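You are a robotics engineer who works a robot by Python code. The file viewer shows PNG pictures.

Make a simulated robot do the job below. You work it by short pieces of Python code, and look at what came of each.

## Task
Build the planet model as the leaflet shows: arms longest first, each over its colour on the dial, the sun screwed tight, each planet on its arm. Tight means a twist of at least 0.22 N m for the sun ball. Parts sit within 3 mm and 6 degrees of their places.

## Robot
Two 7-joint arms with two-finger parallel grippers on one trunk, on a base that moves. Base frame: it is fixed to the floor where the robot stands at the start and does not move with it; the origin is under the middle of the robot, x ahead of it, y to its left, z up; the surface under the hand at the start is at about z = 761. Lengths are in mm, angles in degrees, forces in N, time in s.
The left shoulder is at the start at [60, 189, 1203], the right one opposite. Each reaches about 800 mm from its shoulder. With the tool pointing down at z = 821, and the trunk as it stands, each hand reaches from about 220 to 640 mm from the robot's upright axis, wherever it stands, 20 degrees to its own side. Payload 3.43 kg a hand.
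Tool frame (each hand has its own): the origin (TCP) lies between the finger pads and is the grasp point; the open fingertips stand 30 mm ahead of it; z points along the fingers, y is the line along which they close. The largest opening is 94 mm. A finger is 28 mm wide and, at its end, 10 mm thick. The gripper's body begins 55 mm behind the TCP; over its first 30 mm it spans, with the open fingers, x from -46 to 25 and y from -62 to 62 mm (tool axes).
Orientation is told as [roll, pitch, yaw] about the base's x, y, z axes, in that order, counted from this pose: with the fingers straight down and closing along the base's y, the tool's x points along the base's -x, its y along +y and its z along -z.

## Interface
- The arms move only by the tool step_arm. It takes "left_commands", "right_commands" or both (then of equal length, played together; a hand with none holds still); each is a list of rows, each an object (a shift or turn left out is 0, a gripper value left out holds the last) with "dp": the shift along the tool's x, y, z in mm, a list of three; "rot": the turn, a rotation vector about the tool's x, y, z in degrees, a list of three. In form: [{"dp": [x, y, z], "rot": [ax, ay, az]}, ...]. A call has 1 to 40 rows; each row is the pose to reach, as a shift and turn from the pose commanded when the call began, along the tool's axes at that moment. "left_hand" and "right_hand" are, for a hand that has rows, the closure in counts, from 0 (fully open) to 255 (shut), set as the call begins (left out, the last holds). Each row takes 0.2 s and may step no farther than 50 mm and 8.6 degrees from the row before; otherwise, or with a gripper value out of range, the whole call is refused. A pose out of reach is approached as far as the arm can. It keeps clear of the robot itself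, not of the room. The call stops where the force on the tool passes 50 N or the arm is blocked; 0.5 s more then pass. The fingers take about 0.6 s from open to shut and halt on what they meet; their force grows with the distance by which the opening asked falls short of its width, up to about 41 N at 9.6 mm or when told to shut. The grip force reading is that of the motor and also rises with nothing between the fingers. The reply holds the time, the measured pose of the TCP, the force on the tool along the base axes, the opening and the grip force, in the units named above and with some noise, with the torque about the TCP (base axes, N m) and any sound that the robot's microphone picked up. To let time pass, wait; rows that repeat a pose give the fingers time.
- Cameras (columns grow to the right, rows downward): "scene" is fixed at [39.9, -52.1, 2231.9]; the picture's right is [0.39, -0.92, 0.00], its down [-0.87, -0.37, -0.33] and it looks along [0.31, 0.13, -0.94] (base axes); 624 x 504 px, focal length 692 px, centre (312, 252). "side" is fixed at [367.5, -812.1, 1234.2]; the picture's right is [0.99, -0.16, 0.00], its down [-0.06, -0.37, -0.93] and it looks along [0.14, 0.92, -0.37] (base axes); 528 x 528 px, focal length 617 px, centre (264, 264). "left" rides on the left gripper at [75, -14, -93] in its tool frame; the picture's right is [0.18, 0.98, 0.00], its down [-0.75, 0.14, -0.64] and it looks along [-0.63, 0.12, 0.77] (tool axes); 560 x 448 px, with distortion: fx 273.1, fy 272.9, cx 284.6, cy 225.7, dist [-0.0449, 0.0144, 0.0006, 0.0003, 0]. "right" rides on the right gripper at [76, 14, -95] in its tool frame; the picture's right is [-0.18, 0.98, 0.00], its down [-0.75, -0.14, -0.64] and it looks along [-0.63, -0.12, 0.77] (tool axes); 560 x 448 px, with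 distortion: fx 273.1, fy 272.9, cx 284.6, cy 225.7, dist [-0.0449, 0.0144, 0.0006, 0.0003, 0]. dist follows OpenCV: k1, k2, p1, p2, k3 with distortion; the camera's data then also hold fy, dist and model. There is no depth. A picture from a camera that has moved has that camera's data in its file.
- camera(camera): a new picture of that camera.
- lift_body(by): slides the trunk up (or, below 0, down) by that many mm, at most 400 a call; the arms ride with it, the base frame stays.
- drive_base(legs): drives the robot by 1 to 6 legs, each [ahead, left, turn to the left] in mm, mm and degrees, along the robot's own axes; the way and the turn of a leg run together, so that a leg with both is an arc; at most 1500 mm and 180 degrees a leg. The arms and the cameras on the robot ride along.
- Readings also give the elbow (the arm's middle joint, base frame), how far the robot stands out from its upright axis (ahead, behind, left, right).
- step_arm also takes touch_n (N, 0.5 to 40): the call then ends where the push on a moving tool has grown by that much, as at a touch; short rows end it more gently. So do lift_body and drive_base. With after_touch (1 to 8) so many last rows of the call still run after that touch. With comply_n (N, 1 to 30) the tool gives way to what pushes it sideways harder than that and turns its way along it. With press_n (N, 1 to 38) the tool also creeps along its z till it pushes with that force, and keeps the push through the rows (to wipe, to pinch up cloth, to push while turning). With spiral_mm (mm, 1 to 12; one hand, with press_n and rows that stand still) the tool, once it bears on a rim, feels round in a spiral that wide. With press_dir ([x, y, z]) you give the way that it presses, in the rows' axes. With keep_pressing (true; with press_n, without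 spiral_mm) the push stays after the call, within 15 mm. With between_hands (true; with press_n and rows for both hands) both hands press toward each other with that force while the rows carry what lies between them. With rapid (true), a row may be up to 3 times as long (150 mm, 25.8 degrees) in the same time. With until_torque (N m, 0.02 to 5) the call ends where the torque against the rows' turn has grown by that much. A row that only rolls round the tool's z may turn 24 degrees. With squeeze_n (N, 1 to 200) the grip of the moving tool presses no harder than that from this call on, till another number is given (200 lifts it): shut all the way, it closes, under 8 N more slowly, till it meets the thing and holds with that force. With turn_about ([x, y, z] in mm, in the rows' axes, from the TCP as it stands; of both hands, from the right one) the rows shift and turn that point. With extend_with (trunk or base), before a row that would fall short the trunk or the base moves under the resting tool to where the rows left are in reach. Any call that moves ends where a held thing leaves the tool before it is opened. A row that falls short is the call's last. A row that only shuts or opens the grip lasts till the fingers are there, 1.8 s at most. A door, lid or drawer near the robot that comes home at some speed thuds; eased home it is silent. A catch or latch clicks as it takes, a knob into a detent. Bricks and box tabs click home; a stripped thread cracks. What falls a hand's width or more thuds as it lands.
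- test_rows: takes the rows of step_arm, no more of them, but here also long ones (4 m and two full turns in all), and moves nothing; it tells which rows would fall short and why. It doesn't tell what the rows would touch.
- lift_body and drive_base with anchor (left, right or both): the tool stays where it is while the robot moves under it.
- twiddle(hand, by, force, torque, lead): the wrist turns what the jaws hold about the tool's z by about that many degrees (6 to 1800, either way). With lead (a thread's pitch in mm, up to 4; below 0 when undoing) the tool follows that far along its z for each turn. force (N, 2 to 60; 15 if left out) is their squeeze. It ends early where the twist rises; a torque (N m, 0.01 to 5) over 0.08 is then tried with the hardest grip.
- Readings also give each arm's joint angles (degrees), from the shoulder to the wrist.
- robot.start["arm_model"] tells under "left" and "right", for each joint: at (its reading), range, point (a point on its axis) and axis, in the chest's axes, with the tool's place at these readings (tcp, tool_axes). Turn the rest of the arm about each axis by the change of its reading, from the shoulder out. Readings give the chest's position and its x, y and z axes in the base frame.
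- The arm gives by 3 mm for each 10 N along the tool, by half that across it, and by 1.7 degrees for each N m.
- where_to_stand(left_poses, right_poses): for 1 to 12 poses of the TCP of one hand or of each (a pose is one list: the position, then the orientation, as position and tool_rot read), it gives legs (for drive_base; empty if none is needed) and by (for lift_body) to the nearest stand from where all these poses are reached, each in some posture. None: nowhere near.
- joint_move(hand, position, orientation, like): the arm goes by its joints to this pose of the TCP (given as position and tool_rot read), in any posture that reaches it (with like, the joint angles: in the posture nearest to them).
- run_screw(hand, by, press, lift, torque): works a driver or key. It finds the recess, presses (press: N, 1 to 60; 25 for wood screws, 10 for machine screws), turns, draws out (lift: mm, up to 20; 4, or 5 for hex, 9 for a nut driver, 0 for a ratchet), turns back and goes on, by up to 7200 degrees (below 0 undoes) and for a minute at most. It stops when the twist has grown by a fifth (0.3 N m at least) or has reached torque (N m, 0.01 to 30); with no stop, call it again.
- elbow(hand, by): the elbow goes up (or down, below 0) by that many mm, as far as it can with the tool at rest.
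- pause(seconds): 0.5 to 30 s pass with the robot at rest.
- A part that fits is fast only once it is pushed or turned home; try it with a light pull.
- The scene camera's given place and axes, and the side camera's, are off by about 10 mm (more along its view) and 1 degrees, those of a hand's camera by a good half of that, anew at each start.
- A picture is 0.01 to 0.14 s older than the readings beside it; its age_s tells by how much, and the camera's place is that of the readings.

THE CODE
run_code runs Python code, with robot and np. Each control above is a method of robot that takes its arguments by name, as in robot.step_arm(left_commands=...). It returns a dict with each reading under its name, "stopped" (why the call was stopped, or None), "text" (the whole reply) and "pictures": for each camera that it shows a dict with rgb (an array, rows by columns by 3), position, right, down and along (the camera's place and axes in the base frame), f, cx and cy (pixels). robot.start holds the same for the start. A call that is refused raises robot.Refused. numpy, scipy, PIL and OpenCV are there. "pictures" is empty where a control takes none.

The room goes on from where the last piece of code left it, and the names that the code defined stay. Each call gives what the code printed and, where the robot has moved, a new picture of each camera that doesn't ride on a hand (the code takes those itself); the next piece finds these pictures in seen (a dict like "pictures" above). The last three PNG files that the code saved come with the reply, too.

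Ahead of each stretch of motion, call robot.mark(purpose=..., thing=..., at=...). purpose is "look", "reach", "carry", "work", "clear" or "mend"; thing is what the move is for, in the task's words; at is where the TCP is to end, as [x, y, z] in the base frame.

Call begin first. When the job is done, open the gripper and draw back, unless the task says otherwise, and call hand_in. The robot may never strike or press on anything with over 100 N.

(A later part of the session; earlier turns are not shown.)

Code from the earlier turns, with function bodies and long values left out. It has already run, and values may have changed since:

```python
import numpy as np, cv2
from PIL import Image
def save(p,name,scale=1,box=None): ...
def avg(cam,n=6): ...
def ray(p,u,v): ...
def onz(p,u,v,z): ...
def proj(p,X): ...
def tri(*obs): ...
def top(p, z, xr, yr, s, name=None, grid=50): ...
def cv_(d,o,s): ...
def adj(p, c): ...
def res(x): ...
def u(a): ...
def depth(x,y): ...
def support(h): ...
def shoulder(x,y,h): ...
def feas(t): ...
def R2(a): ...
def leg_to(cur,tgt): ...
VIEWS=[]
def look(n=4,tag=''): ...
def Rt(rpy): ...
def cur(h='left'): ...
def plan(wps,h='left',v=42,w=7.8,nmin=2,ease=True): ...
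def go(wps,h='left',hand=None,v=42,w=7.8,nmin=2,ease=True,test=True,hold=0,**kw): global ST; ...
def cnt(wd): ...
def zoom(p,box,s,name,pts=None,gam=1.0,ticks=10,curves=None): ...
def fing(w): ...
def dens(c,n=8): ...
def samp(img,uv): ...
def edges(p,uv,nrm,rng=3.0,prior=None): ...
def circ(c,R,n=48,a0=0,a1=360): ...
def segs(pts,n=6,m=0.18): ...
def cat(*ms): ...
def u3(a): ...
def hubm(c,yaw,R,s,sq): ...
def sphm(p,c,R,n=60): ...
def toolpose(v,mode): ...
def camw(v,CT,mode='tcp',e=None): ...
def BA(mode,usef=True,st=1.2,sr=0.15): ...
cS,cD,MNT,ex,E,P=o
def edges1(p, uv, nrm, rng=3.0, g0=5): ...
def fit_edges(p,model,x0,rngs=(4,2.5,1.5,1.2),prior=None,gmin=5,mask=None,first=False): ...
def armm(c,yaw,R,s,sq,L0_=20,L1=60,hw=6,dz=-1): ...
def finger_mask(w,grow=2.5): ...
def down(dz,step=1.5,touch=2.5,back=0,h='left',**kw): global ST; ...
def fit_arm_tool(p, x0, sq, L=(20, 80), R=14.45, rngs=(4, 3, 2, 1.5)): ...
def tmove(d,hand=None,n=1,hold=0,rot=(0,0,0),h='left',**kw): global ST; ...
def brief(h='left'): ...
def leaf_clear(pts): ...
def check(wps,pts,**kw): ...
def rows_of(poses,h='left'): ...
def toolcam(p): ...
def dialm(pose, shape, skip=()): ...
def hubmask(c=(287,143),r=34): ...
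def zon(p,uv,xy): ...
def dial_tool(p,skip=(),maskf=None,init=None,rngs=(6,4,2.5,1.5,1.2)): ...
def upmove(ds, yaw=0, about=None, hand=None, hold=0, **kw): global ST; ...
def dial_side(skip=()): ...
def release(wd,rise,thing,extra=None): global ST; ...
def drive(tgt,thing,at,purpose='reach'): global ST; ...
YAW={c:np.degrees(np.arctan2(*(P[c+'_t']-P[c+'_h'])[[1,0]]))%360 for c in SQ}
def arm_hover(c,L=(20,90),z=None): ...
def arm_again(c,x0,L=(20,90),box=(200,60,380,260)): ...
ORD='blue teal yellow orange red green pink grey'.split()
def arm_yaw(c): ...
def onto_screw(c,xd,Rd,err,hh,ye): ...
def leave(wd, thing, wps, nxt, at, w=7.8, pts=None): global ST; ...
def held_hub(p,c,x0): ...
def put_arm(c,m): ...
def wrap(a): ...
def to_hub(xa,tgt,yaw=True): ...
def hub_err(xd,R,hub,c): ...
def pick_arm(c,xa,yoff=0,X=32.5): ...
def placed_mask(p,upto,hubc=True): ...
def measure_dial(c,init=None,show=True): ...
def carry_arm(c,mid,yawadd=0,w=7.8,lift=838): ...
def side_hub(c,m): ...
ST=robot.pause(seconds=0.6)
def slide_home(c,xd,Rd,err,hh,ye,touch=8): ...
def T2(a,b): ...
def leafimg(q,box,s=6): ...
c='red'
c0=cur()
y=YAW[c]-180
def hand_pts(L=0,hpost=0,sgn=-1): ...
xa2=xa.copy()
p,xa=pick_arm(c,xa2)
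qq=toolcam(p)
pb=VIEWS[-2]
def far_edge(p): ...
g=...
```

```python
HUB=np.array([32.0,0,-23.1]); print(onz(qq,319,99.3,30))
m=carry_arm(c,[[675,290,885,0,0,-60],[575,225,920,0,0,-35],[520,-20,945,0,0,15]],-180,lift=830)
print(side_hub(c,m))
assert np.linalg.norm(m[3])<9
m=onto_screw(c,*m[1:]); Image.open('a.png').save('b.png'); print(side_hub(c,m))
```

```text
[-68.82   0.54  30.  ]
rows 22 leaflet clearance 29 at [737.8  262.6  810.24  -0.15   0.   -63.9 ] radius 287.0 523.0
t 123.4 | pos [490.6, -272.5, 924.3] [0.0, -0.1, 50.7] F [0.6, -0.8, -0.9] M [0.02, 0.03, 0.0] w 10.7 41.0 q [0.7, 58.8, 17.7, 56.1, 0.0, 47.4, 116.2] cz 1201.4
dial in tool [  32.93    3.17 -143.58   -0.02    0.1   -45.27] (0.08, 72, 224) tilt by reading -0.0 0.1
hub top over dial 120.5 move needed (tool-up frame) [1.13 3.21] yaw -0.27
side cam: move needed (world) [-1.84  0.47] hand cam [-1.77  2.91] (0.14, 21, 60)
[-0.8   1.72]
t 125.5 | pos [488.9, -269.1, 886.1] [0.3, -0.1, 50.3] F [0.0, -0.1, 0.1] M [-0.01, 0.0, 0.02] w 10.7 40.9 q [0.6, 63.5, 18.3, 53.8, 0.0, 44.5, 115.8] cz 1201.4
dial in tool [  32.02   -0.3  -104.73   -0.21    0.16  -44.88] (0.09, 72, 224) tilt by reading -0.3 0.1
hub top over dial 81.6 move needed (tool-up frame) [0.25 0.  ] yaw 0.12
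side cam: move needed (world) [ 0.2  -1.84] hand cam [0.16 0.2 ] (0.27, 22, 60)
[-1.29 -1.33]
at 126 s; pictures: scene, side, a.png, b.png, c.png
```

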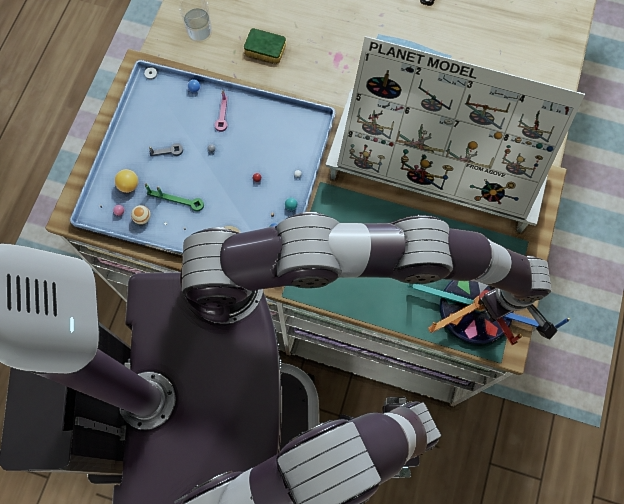

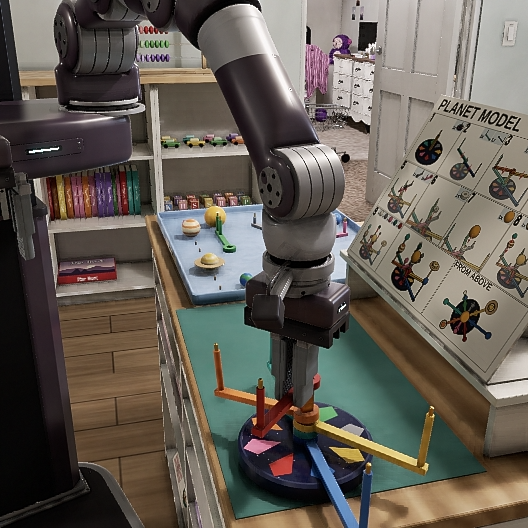

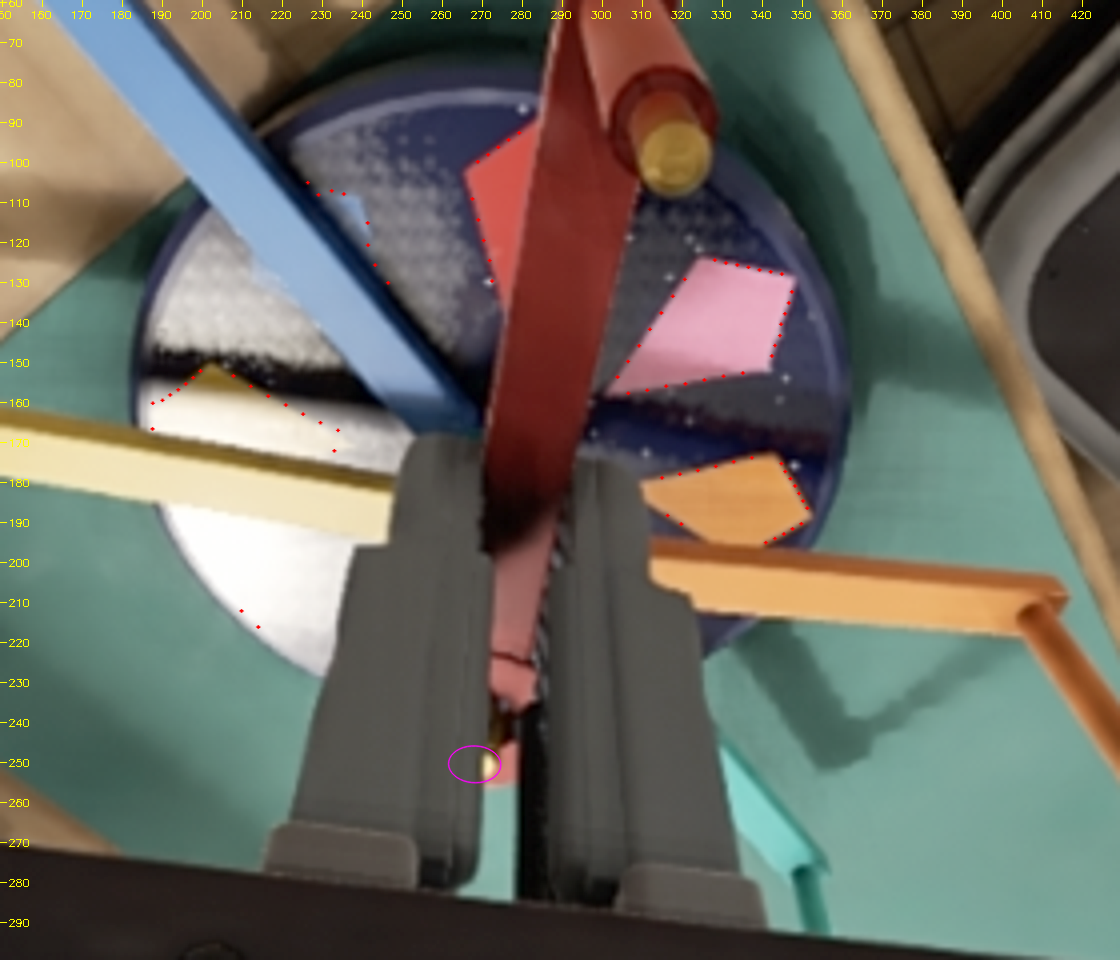

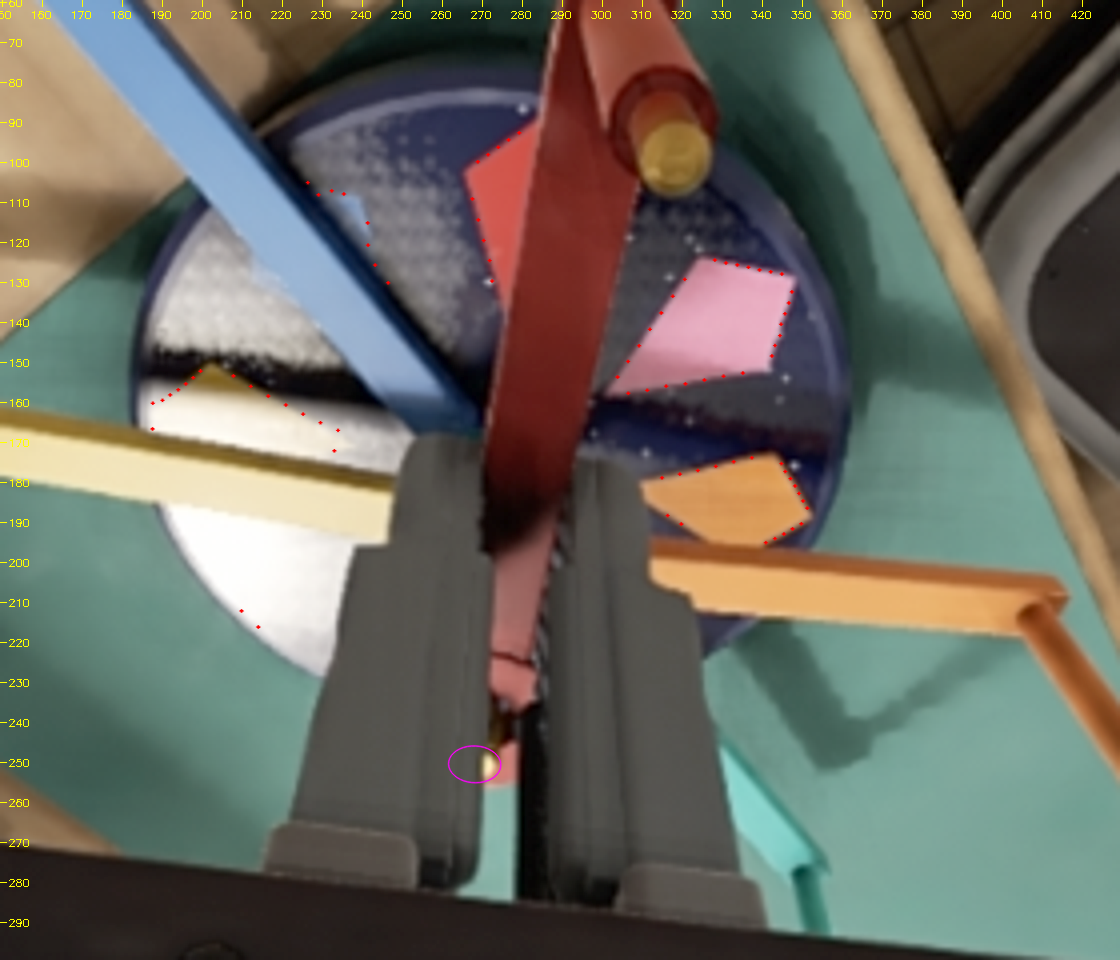

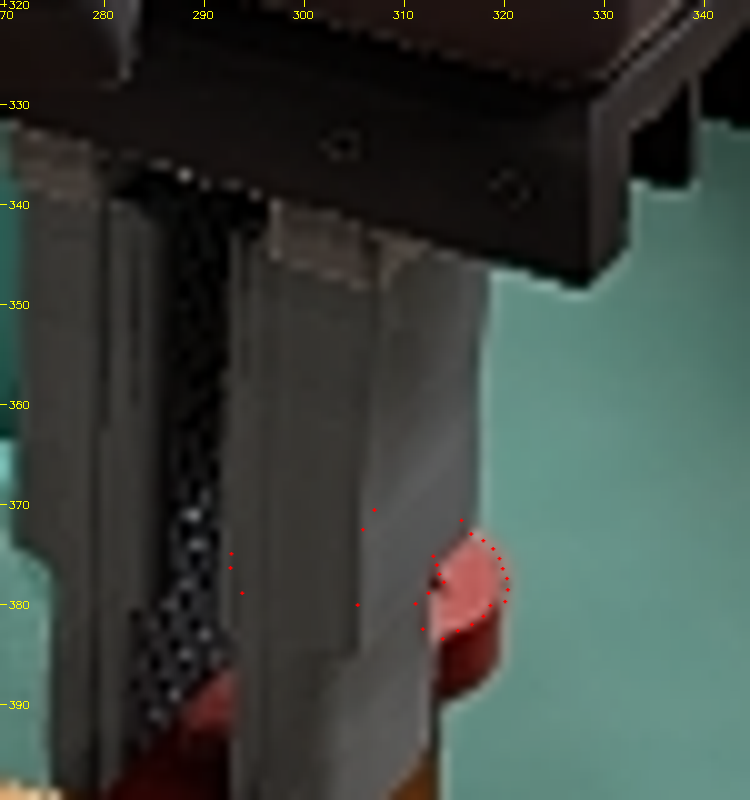

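```python
m=slide_home(c,*m[1:])
d,_=dial_side(); zoom(d,(200,300,440,528),4,'c.png');
```

```text
t 127.2 | pos [487.6, -268.6, 881.3] [0.4, -0.1, 50.3] F [1.9, 2.7, -1.4] M [0.04, -0.01, 0.04] w 10.7 41.4 q [0.7, 64.5, 18.2, 53.2, -0.1, 44.3, 115.8] cz 1203.0
  >> ["stopped in row 6 (left hand): the force on the tool changed by as much as was asked; the commanded pose now lies on the row's line, as far along as the tool got"]
dial in tool [ 31.35  -0.16 -99.45  -0.17   0.16 -44.9 ] (0.11, 72, 224) tilt by reading -0.4 0.1
hub top over dial 76.4 move needed (tool-up frame) [-0.45  0.07] yaw 0.10
dial by side cam [ 509.51 -246.61    5.55] (0.15, 172, 224)
at 127 s; pictures: scene, side, a.png, c.png
```

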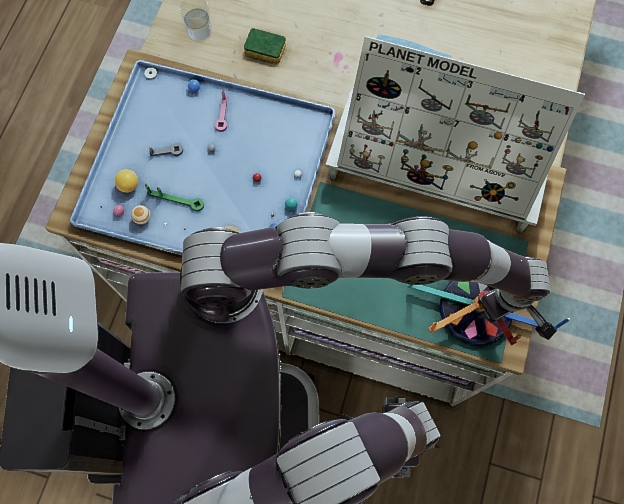

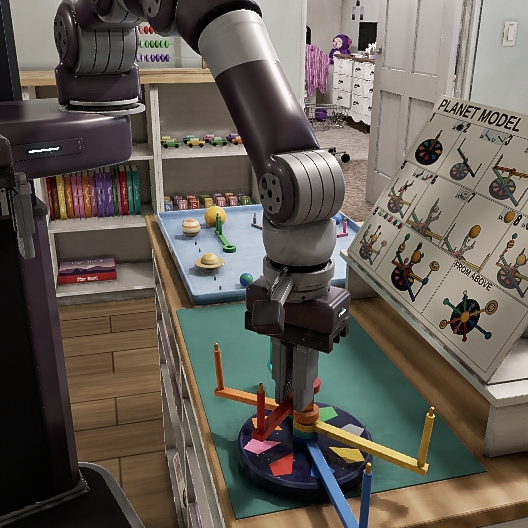

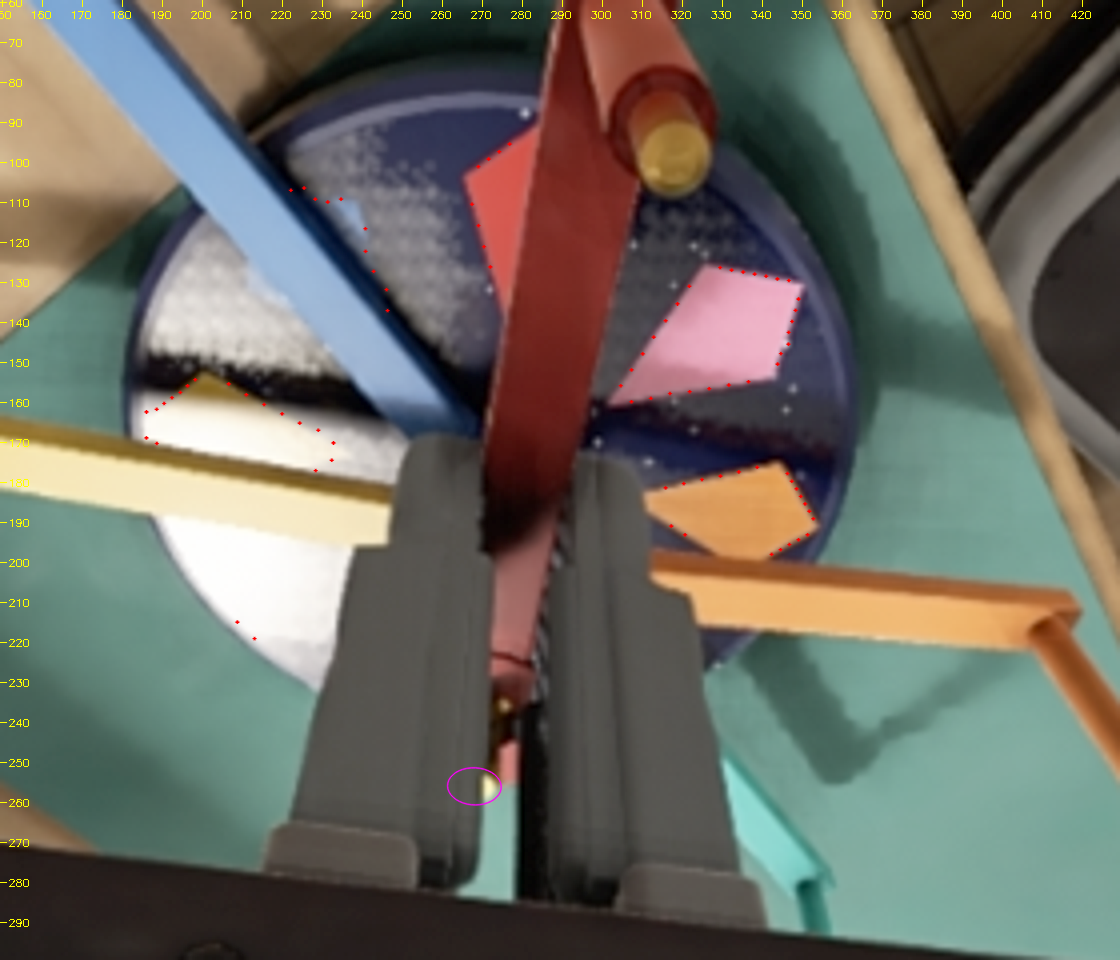

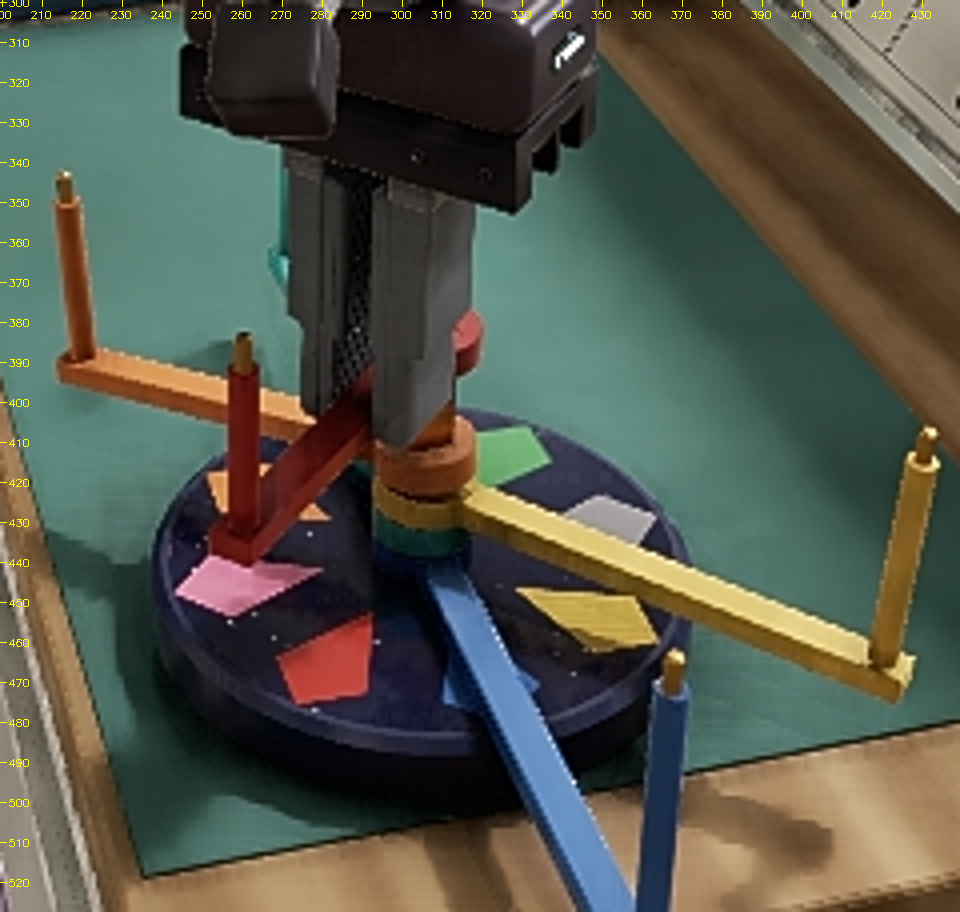

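```python
def ease_from_force(k=0.22):
    F=np.array(ST['left_force']); return np.r_[R2(-ST['left_tool_rot'][2])@F[:2]*k,0]
m=list(m); m[3]=ease_from_force(); print(m[3])
m=slide_home(c,*m[1:])
d,_=dial_side(); zoom(d,(200,300,440,528),4,'c.png');
```

```text
[0.72 0.06 0.  ]
t 130.7 | pos [488.7, -268.4, 847.0] [0.0, -0.1, 50.3] F [-1.3, 0.6, 0.8] M [0.03, 0.02, -0.01] w 10.7 41.4 q [0.7, 69.5, 18.0, 50.1, -0.1, 42.4, 115.9] cz 1203.0
  >> ["stopped in row 14 (left hand): the force on the tool changed by as much as was asked; the commanded pose now lies on the row's line, as far along as the tool got"]
dial in tool [ 31.29   0.34 -67.09   0.19   0.13 -44.93] (0.1, 67, 224) tilt by reading -0.0 0.1
hub top over dial 44.0 move needed (tool-up frame) [-0.61  0.19] yaw 0.07
dial by side cam [ 509.49 -246.67    5.57] (0.14, 157, 224)
at 131 s; pictures: scene, side, a.png, c.png
```

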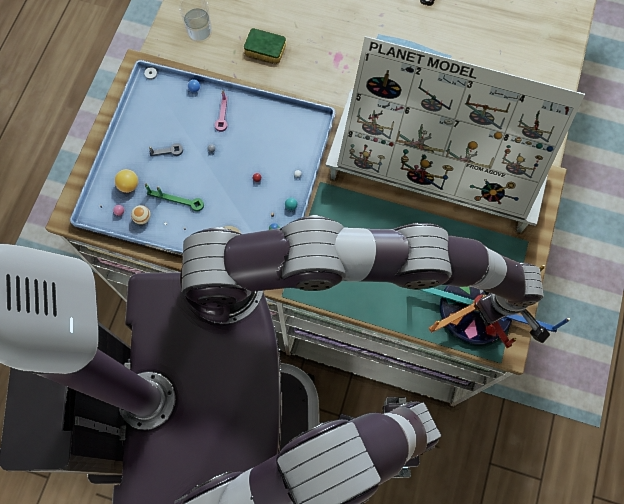

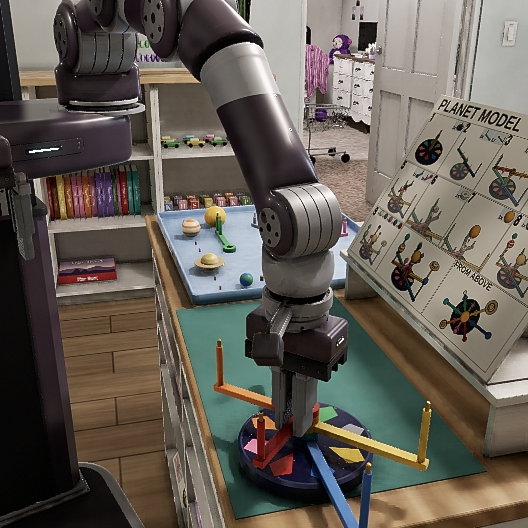

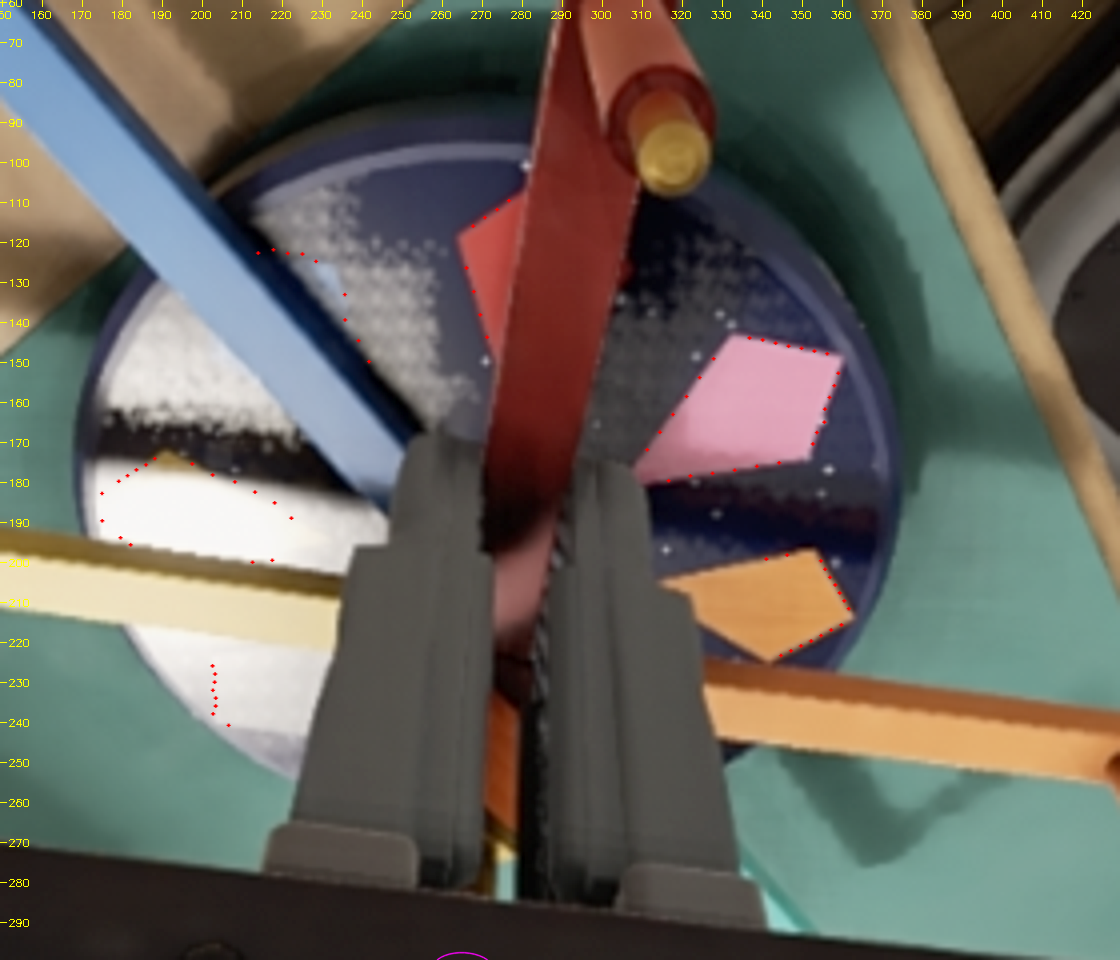

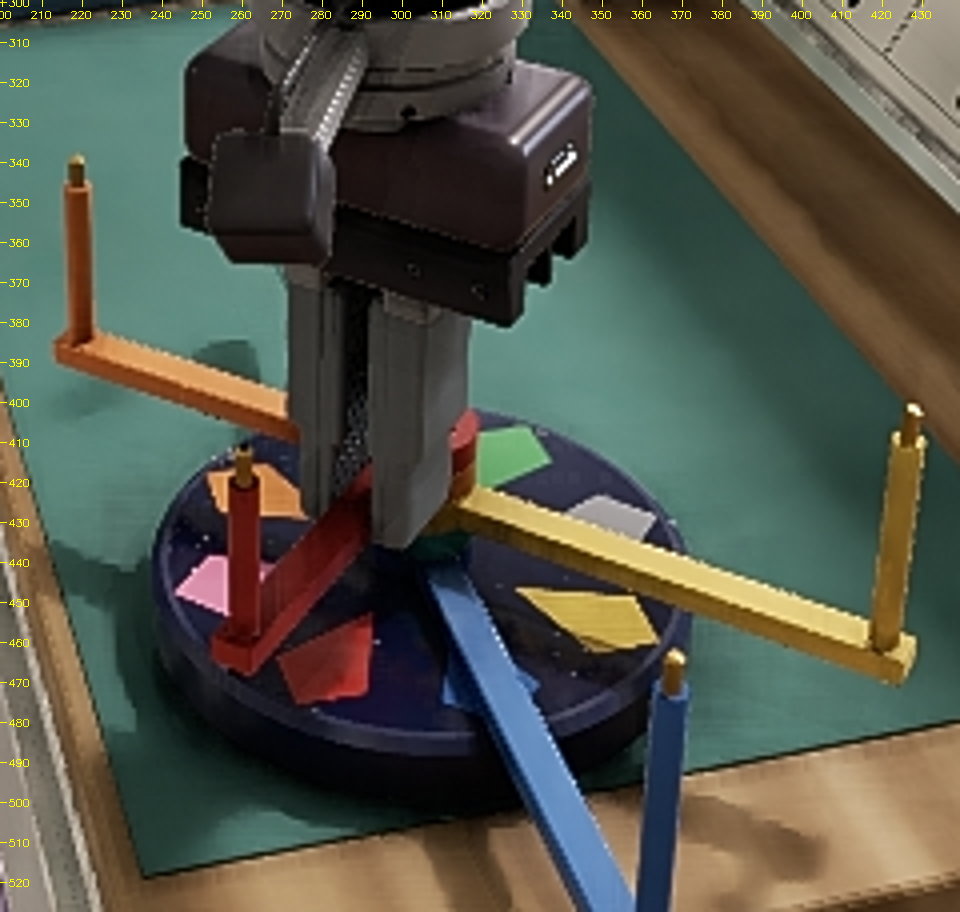

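```python
REV=0; c='green'; g=P[c+'_h'][:2]+32.5*u(YAW[c]); c0=cur(); y=YAW[c]
leave(30,'red arm',[[c0[0],c0[1],928,0,0,c0[5]],[515,-40,935,0,0,68],[525,250,900,0,0,90],[*g,835,0,0,y]],'green arm',[*g,796])
p,xa=arm_hover(c,L=(20,70)); save(p,'l.png',2)
assert abs(xa[1])<8 and abs(xa[3])<3
p,xa=pick_arm(c,xa)
```

```text
rows 22 leaflet clearance 84 at [524.93 256.83 898.7    0.     0.    90.35] radius 258.0 520.0
t 132.8 | pos [487.6, -270.7, 928.7] [0.0, 0.0, 50.3] F [-0.2, -0.7, 0.1] M [0.02, -0.03, -0.01] w 29.8 0.0 q [0.6, 57.5, 18.2, 57.1, -0.1, 47.0, 116.0] cz 1203.1
t 137.8 | pos [484.6, 449.4, 835.7] [-0.1, 0.2, 98.2] F [0.7, 0.9, 0.6] M [0.02, -0.01, -0.03] w 29.8 0.0 q [115.7, 36.1, 50.2, 86.4, 1.6, 7.3, 47.2] cz 1201.7
expected [-35.6   -0.8  -62.41] -0.1578179675054514 measured [-34.81  -1.75 -62.71  -0.32   5.72] (0.13, 89, 92)
t 140.6 | pos [485.1, 445.8, 796.1] [0.0, 0.2, 98.2] F [-0.2, -0.4, -0.6] M [-0.03, -0.02, 0.04] w 29.8 0.1 q [115.2, 43.8, 50.8, 80.7, 2.4, 4.7, 46.8] cz 1201.7
  >> ["stopped in row 10 (left hand): the force on the tool changed by as much as was asked; the commanded pose now lies on the row's line, as far along as the tool got"]
expected [-32.5   0.  -24.    0. ] measured [-32.22  -0.96 -23.27  -0.34   5.87] (0.16, 83, 92)
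t 141.8 | pos [484.9, 445.8, 796.2] [0.0, 0.2, 98.2] F [-0.3, 0.8, 0.4] M [-0.04, -0.01, 0.02] w 10.9 41.0 q [115.2, 43.8, 50.8, 80.7, 2.3, 4.8, 46.9] cz 1201.7
at 142 s; pictures: scene, side, l.png, b.png, a.png
```

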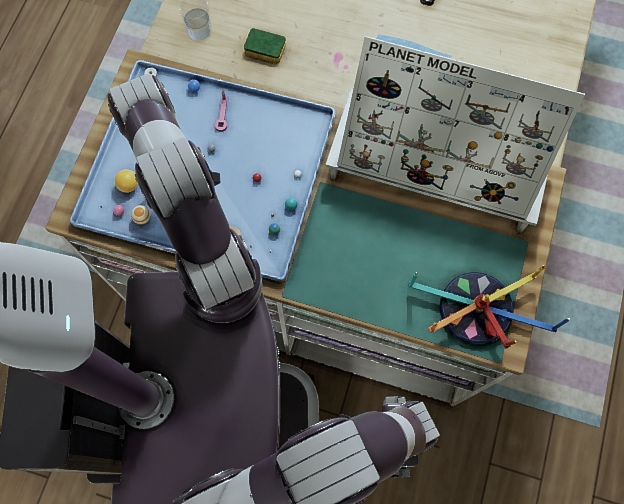

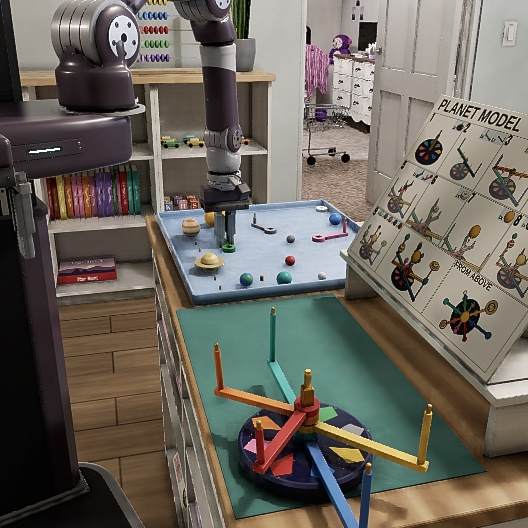

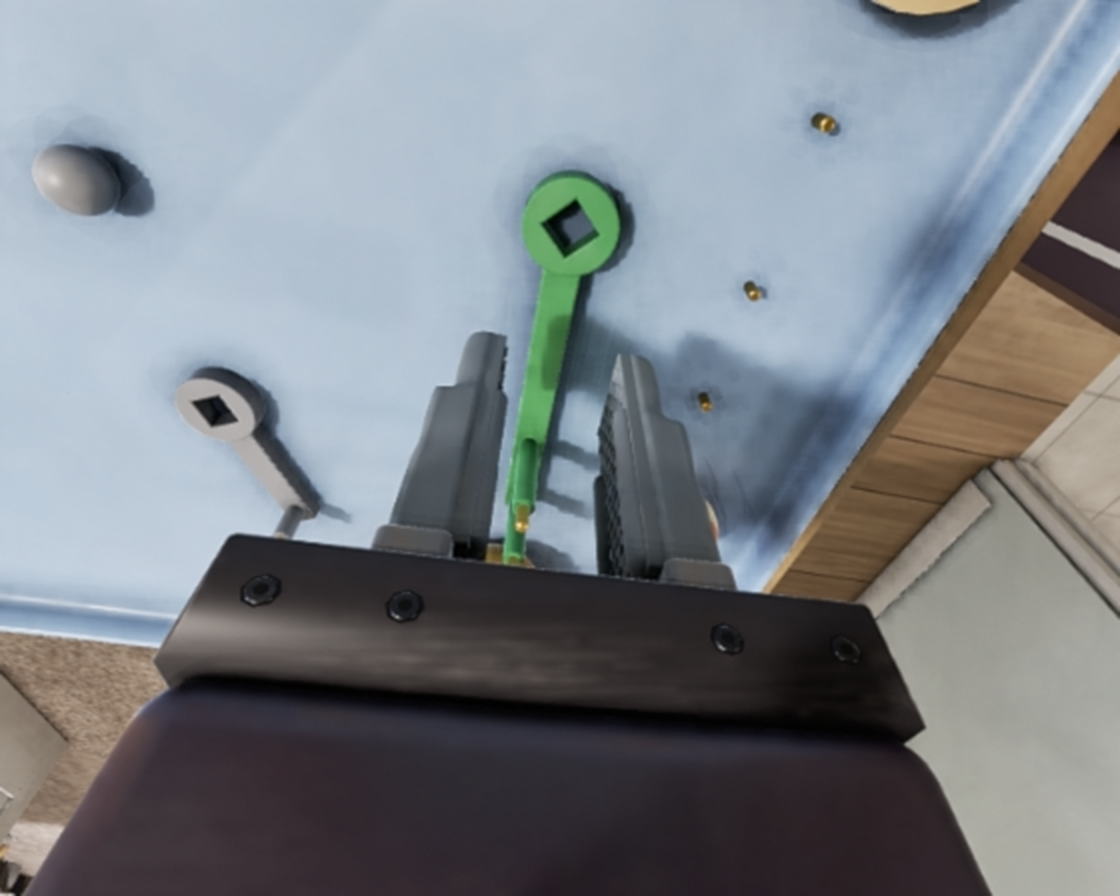

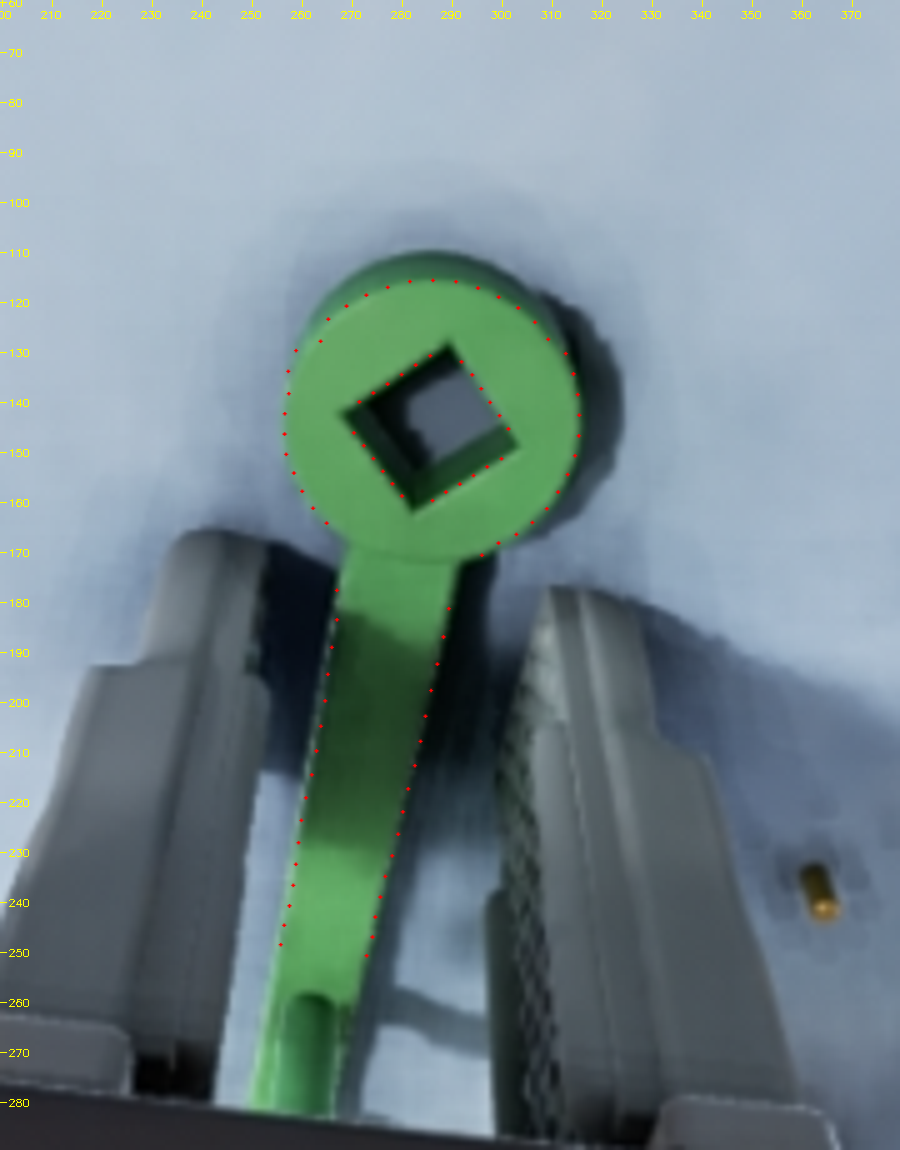

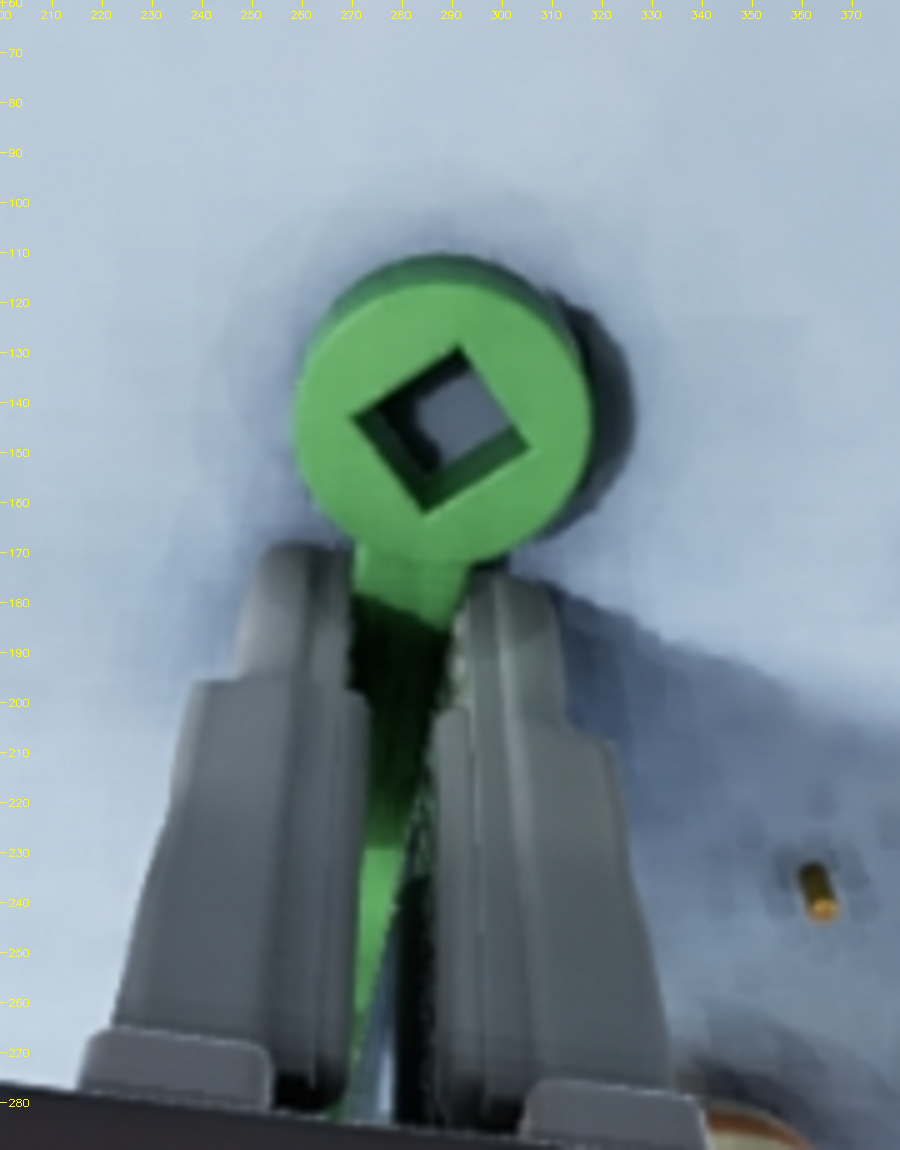

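```python
def put_arm(c,m):
    assert np.linalg.norm(m[3])<9 and abs(m[5])<2
    m=onto_screw(c,*m[1:]); Image.open('a.png').save('b.png')
    assert np.linalg.norm(m[3])<2.8
    for i in range(2):
        m=list(slide_home(c,*m[1:],touch=11))
        if m[4]<9*(ORD.index(c)+1)+1.5: break
        m[3]=ease_from_force()
    d,_=dial_side(); zoom(d,(200,300,440,528),4,'c.png'); return m
HUB=held_hub(p,c,[-32.4,0,-22.6])
m=carry_arm(c,[[520,330,905,0,0,90],[530,20,945,0,0,68]],0)
m=put_arm(c,m)
```

```text
held hub [-32.31   0.01 -22.8 ] (0.17, 58, 60)
rows 20 leaflet clearance 93 at [525.57 229.65 925.75   0.     0.    82.9 ] radius 260.0 499.0
t 146.3 | pos [527.9, -224.9, 921.3] [0.1, -0.2, 50.4] F [1.3, -0.3, -0.4] M [-0.04, 0.04, 0.0] w 10.9 41.2 q [6.9, 51.4, 25.7, 60.1, -0.3, 42.8, 109.8] cz 1201.2
dial in tool [ -28.55    2.09 -140.08   -0.05    0.67  -44.9 ] (0.11, 98, 224) tilt by reading -0.1 0.2
hub top over dial 117.2 move needed (tool-up frame) [5.12 2.18] yaw 0.10
t 148.9 | pos [530.1, -217.6, 888.9] [0.0, -0.2, 50.5] F [0.7, -2.0, -0.3] M [-0.06, -0.02, 0.06] w 10.9 41.0 q [7.5, 54.5, 26.9, 59.2, -0.3, 39.3, 109.3] cz 1201.2
dial in tool [ -34.89   -1.22 -108.23    0.08    0.28  -45.03] (0.11, 92, 224) tilt by reading -0.0 0.2
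hub top over dial 85.4 move needed (tool-up frame) [-2.16 -1.35] yaw -0.03
t 152.4 | pos [529.7, -220.2, 856.2] [0.0, 0.1, 50.4] F [1.0, 2.0, 10.8] M [-0.13, 0.14, -0.03] w 10.9 41.4 q [7.4, 60.7, 26.1, 55.0, 0.2, 38.1, 109.0] cz 1200.9
dial in tool [-32.13   0.15 -75.8    0.14   0.08 -44.92] (0.1, 90, 224) tilt by reading -0.0 -0.1
hub top over dial 53.0 move needed (tool-up frame) [0.26 0.02] yaw 0.08
dial by side cam [ 509.5  -246.65    5.56] (0.15, 166, 224)
at 152 s; pictures: scene, side, b.png, a.png, c.png
```

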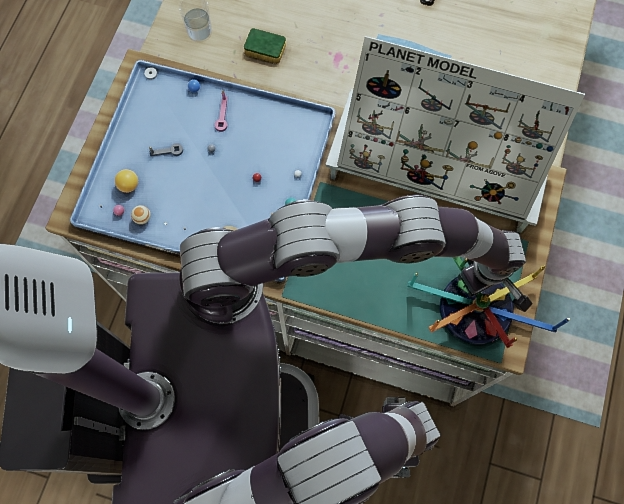

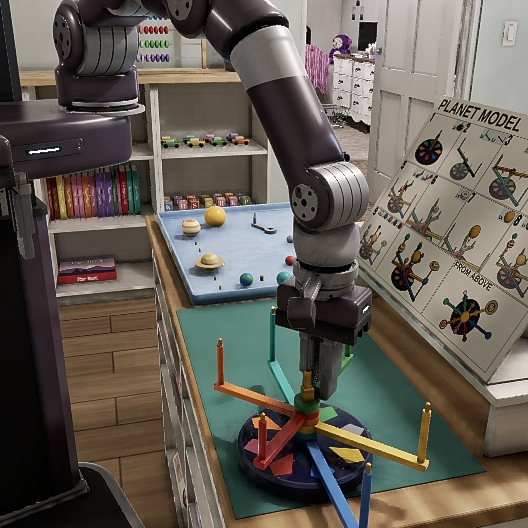

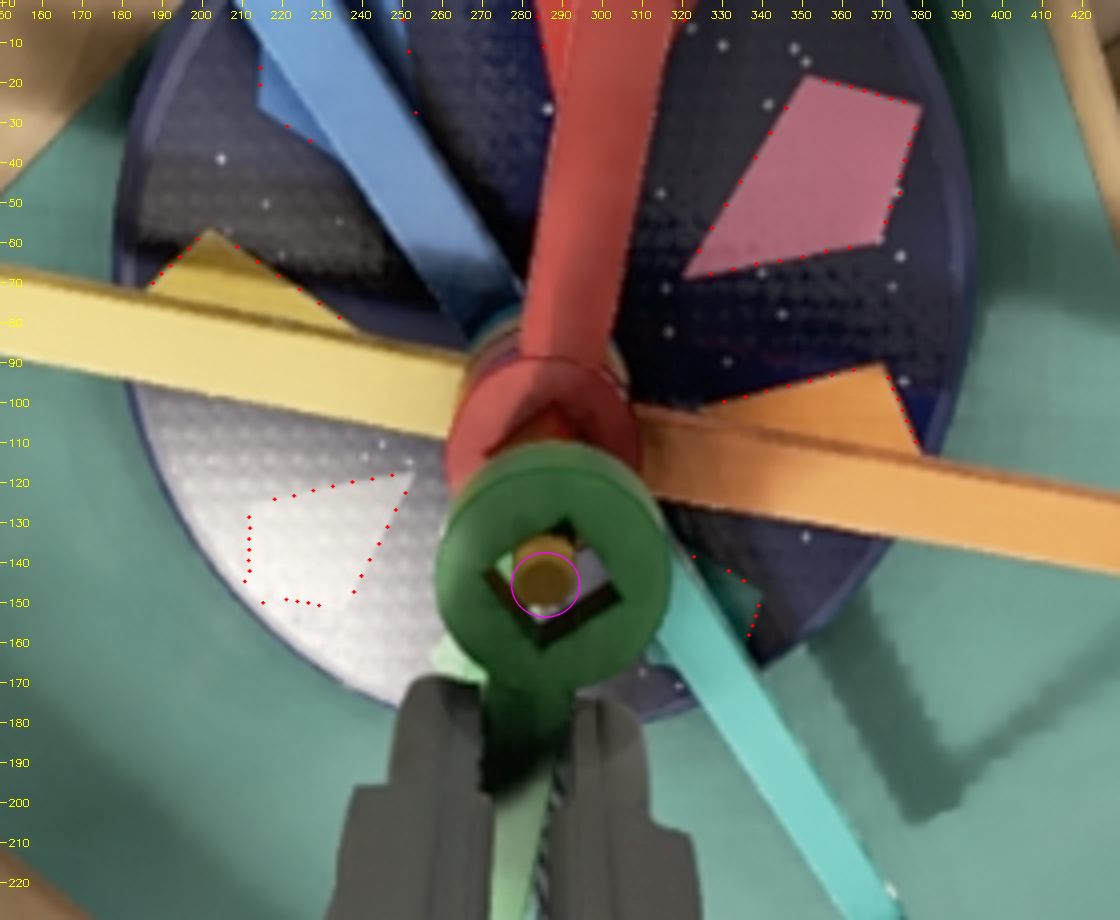

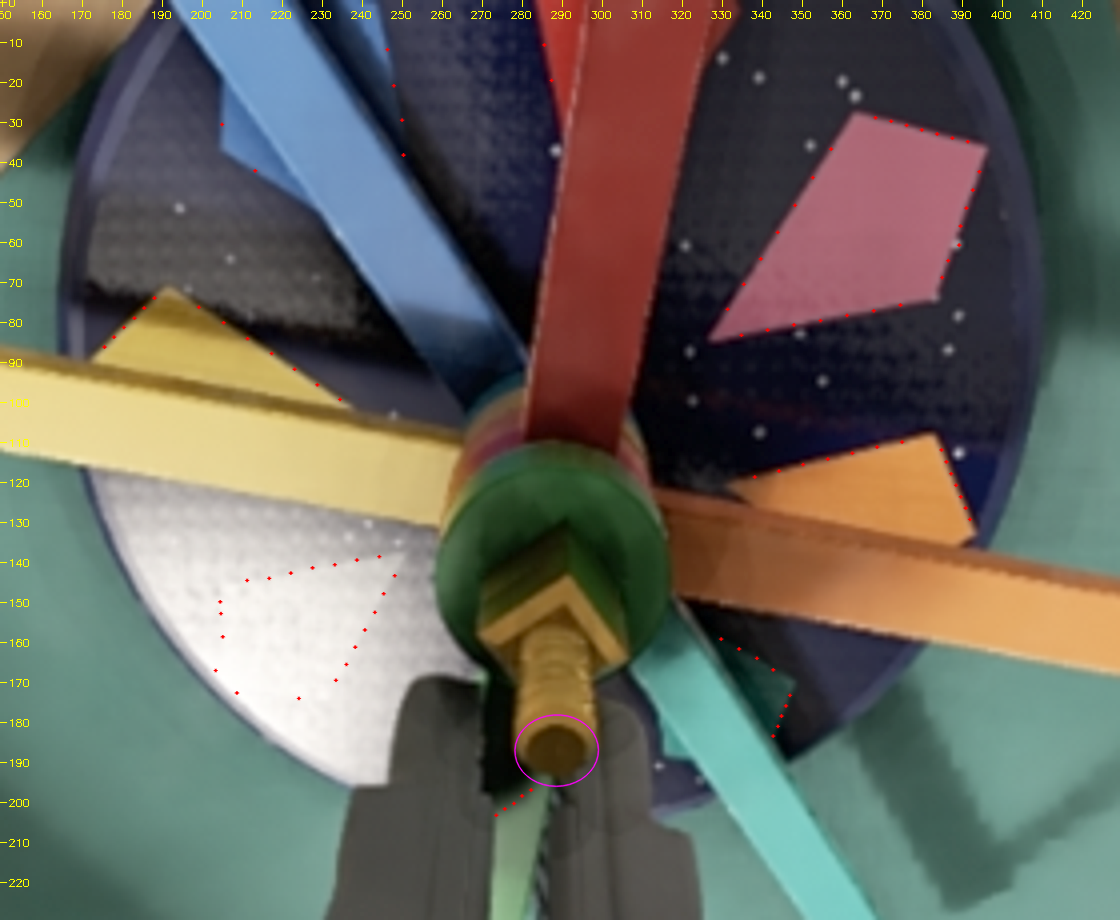

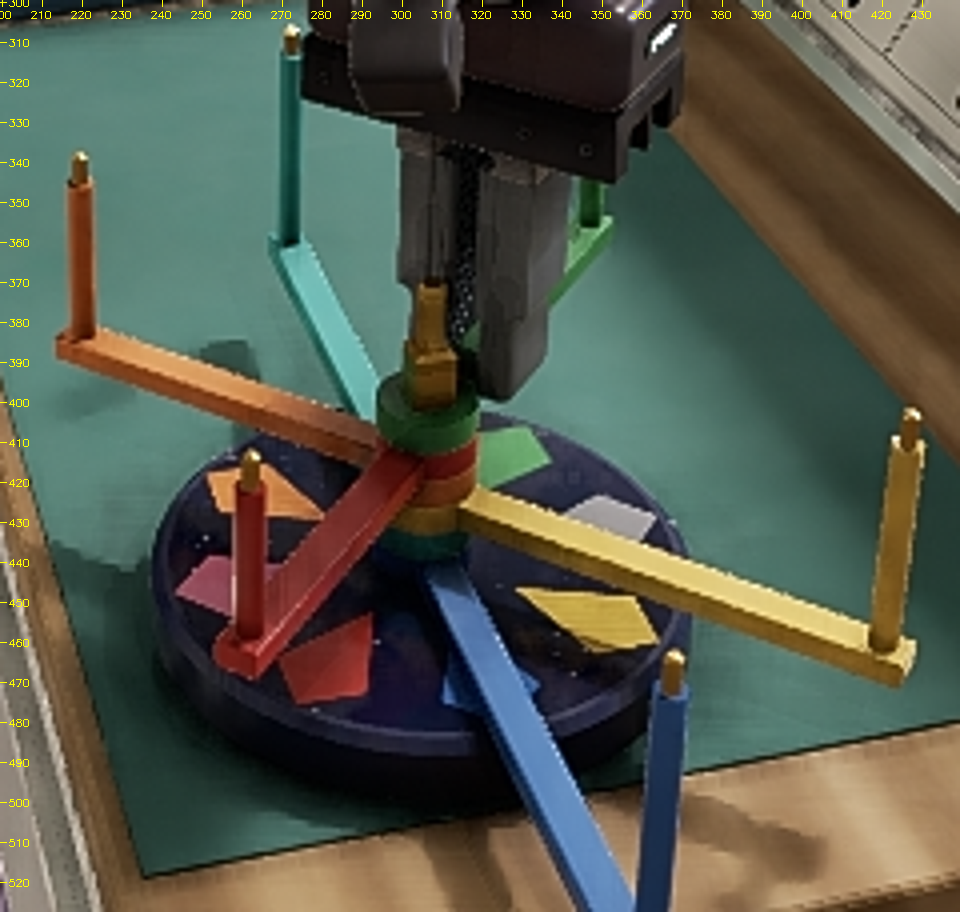

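```python
def leave(wd,thing,wps,nxt,at,w=7.8,pts=None,wait=2):
    global ST
    assert check(wps,hand_pts() if pts is None else pts,w=w)>20
    c0=cur(); poses=np.array([c0]+list(plan(wps,w=w)))
    t=robot.test_rows(left_commands=rows_of(poses)[:40])['text']
    if 'short' in t: print(t); raise RuntimeError('short')
    robot.mark(purpose='clear',thing=thing,at=[float(a) for a in wps[0][:3]])
    c1=c0.copy(); c1[2]+=max(0,ST['left_force'][2]-1.5)*0.3
    ST=robot.step_arm(left_commands=rows_of([c1]*wait+list(plan(wps[:1],v=36))),left_hand=cnt(wd)); brief()
    robot.mark(purpose='reach',thing=nxt,at=[float(a) for a in at])
    go(wps[1:],w=w)
REV=0; c='pink'; g=P[c+'_h'][:2]+32.5*u(YAW[c]); c0=cur(); y=YAW[c]
leave(30,'green arm',[[c0[0],c0[1],930,0,0,c0[5]],[550,-10,935,0,0,42],[610,260,905,0,0,28],[*g,835,0,0,y]],'pink arm',[*g,796])
p,xa=arm_hover(c,L=(20,58)); save(p,'l.png',2)
assert abs(xa[1])<8 and abs(xa[3])<3
xa[2]+=0.5
p,xa=pick_arm(c,xa)
```

```text
rows 22 leaflet clearance 34 at [598.38 223.07 911.41   0.     0.    29.94] radius 316.0 527.0
t 154.2 | pos [528.4, -219.7, 926.1] [0.2, 0.1, 50.3] F [-0.3, -0.1, -0.2] M [-0.02, 0.03, 0.0] w 29.9 0.0 q [7.4, 50.0, 26.0, 61.4, 0.1, 42.7, 109.0] cz 1201.3
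t 159.2 | pos [726.3, 463.5, 837.1] [0.1, -0.5, 17.9] F [0.3, 0.2, -0.9] M [0.0, -0.01, 0.0] w 29.9 0.2 q [96.0, 70.8, 19.9, 46.1, 0.2, 42.6, -12.1] cz 1201.9
expected [-34.59  -1.52 -63.38] -0.213823744254654 measured [-33.23  -0.65 -64.77   0.63   5.77] (0.19, 78, 92)
t 161.6 | pos [725.8, 460.3, 796.9] [-0.1, -0.4, 18.4] F [-0.2, -0.3, -0.1] M [0.0, 0.01, 0.01] w 29.9 0.1 q [96.0, 78.8, 17.8, 40.8, 0.2, 42.1, -11.6] cz 1201.9
expected [-32.5   0.  -24.    0. ] measured [-31.86  -0.16 -23.95   0.13   5.68] (0.19, 70, 92)
t 162.8 | pos [726.0, 460.2, 796.7] [-0.1, -0.3, 18.5] F [0.4, -0.2, 0.4] M [-0.04, 0.04, 0.0] w 10.6 41.0 q [96.0, 79.0, 17.7, 40.7, 0.2, 42.2, -11.5] cz 1201.9
at 163 s; pictures: scene, side, l.png, b.png, a.png
```

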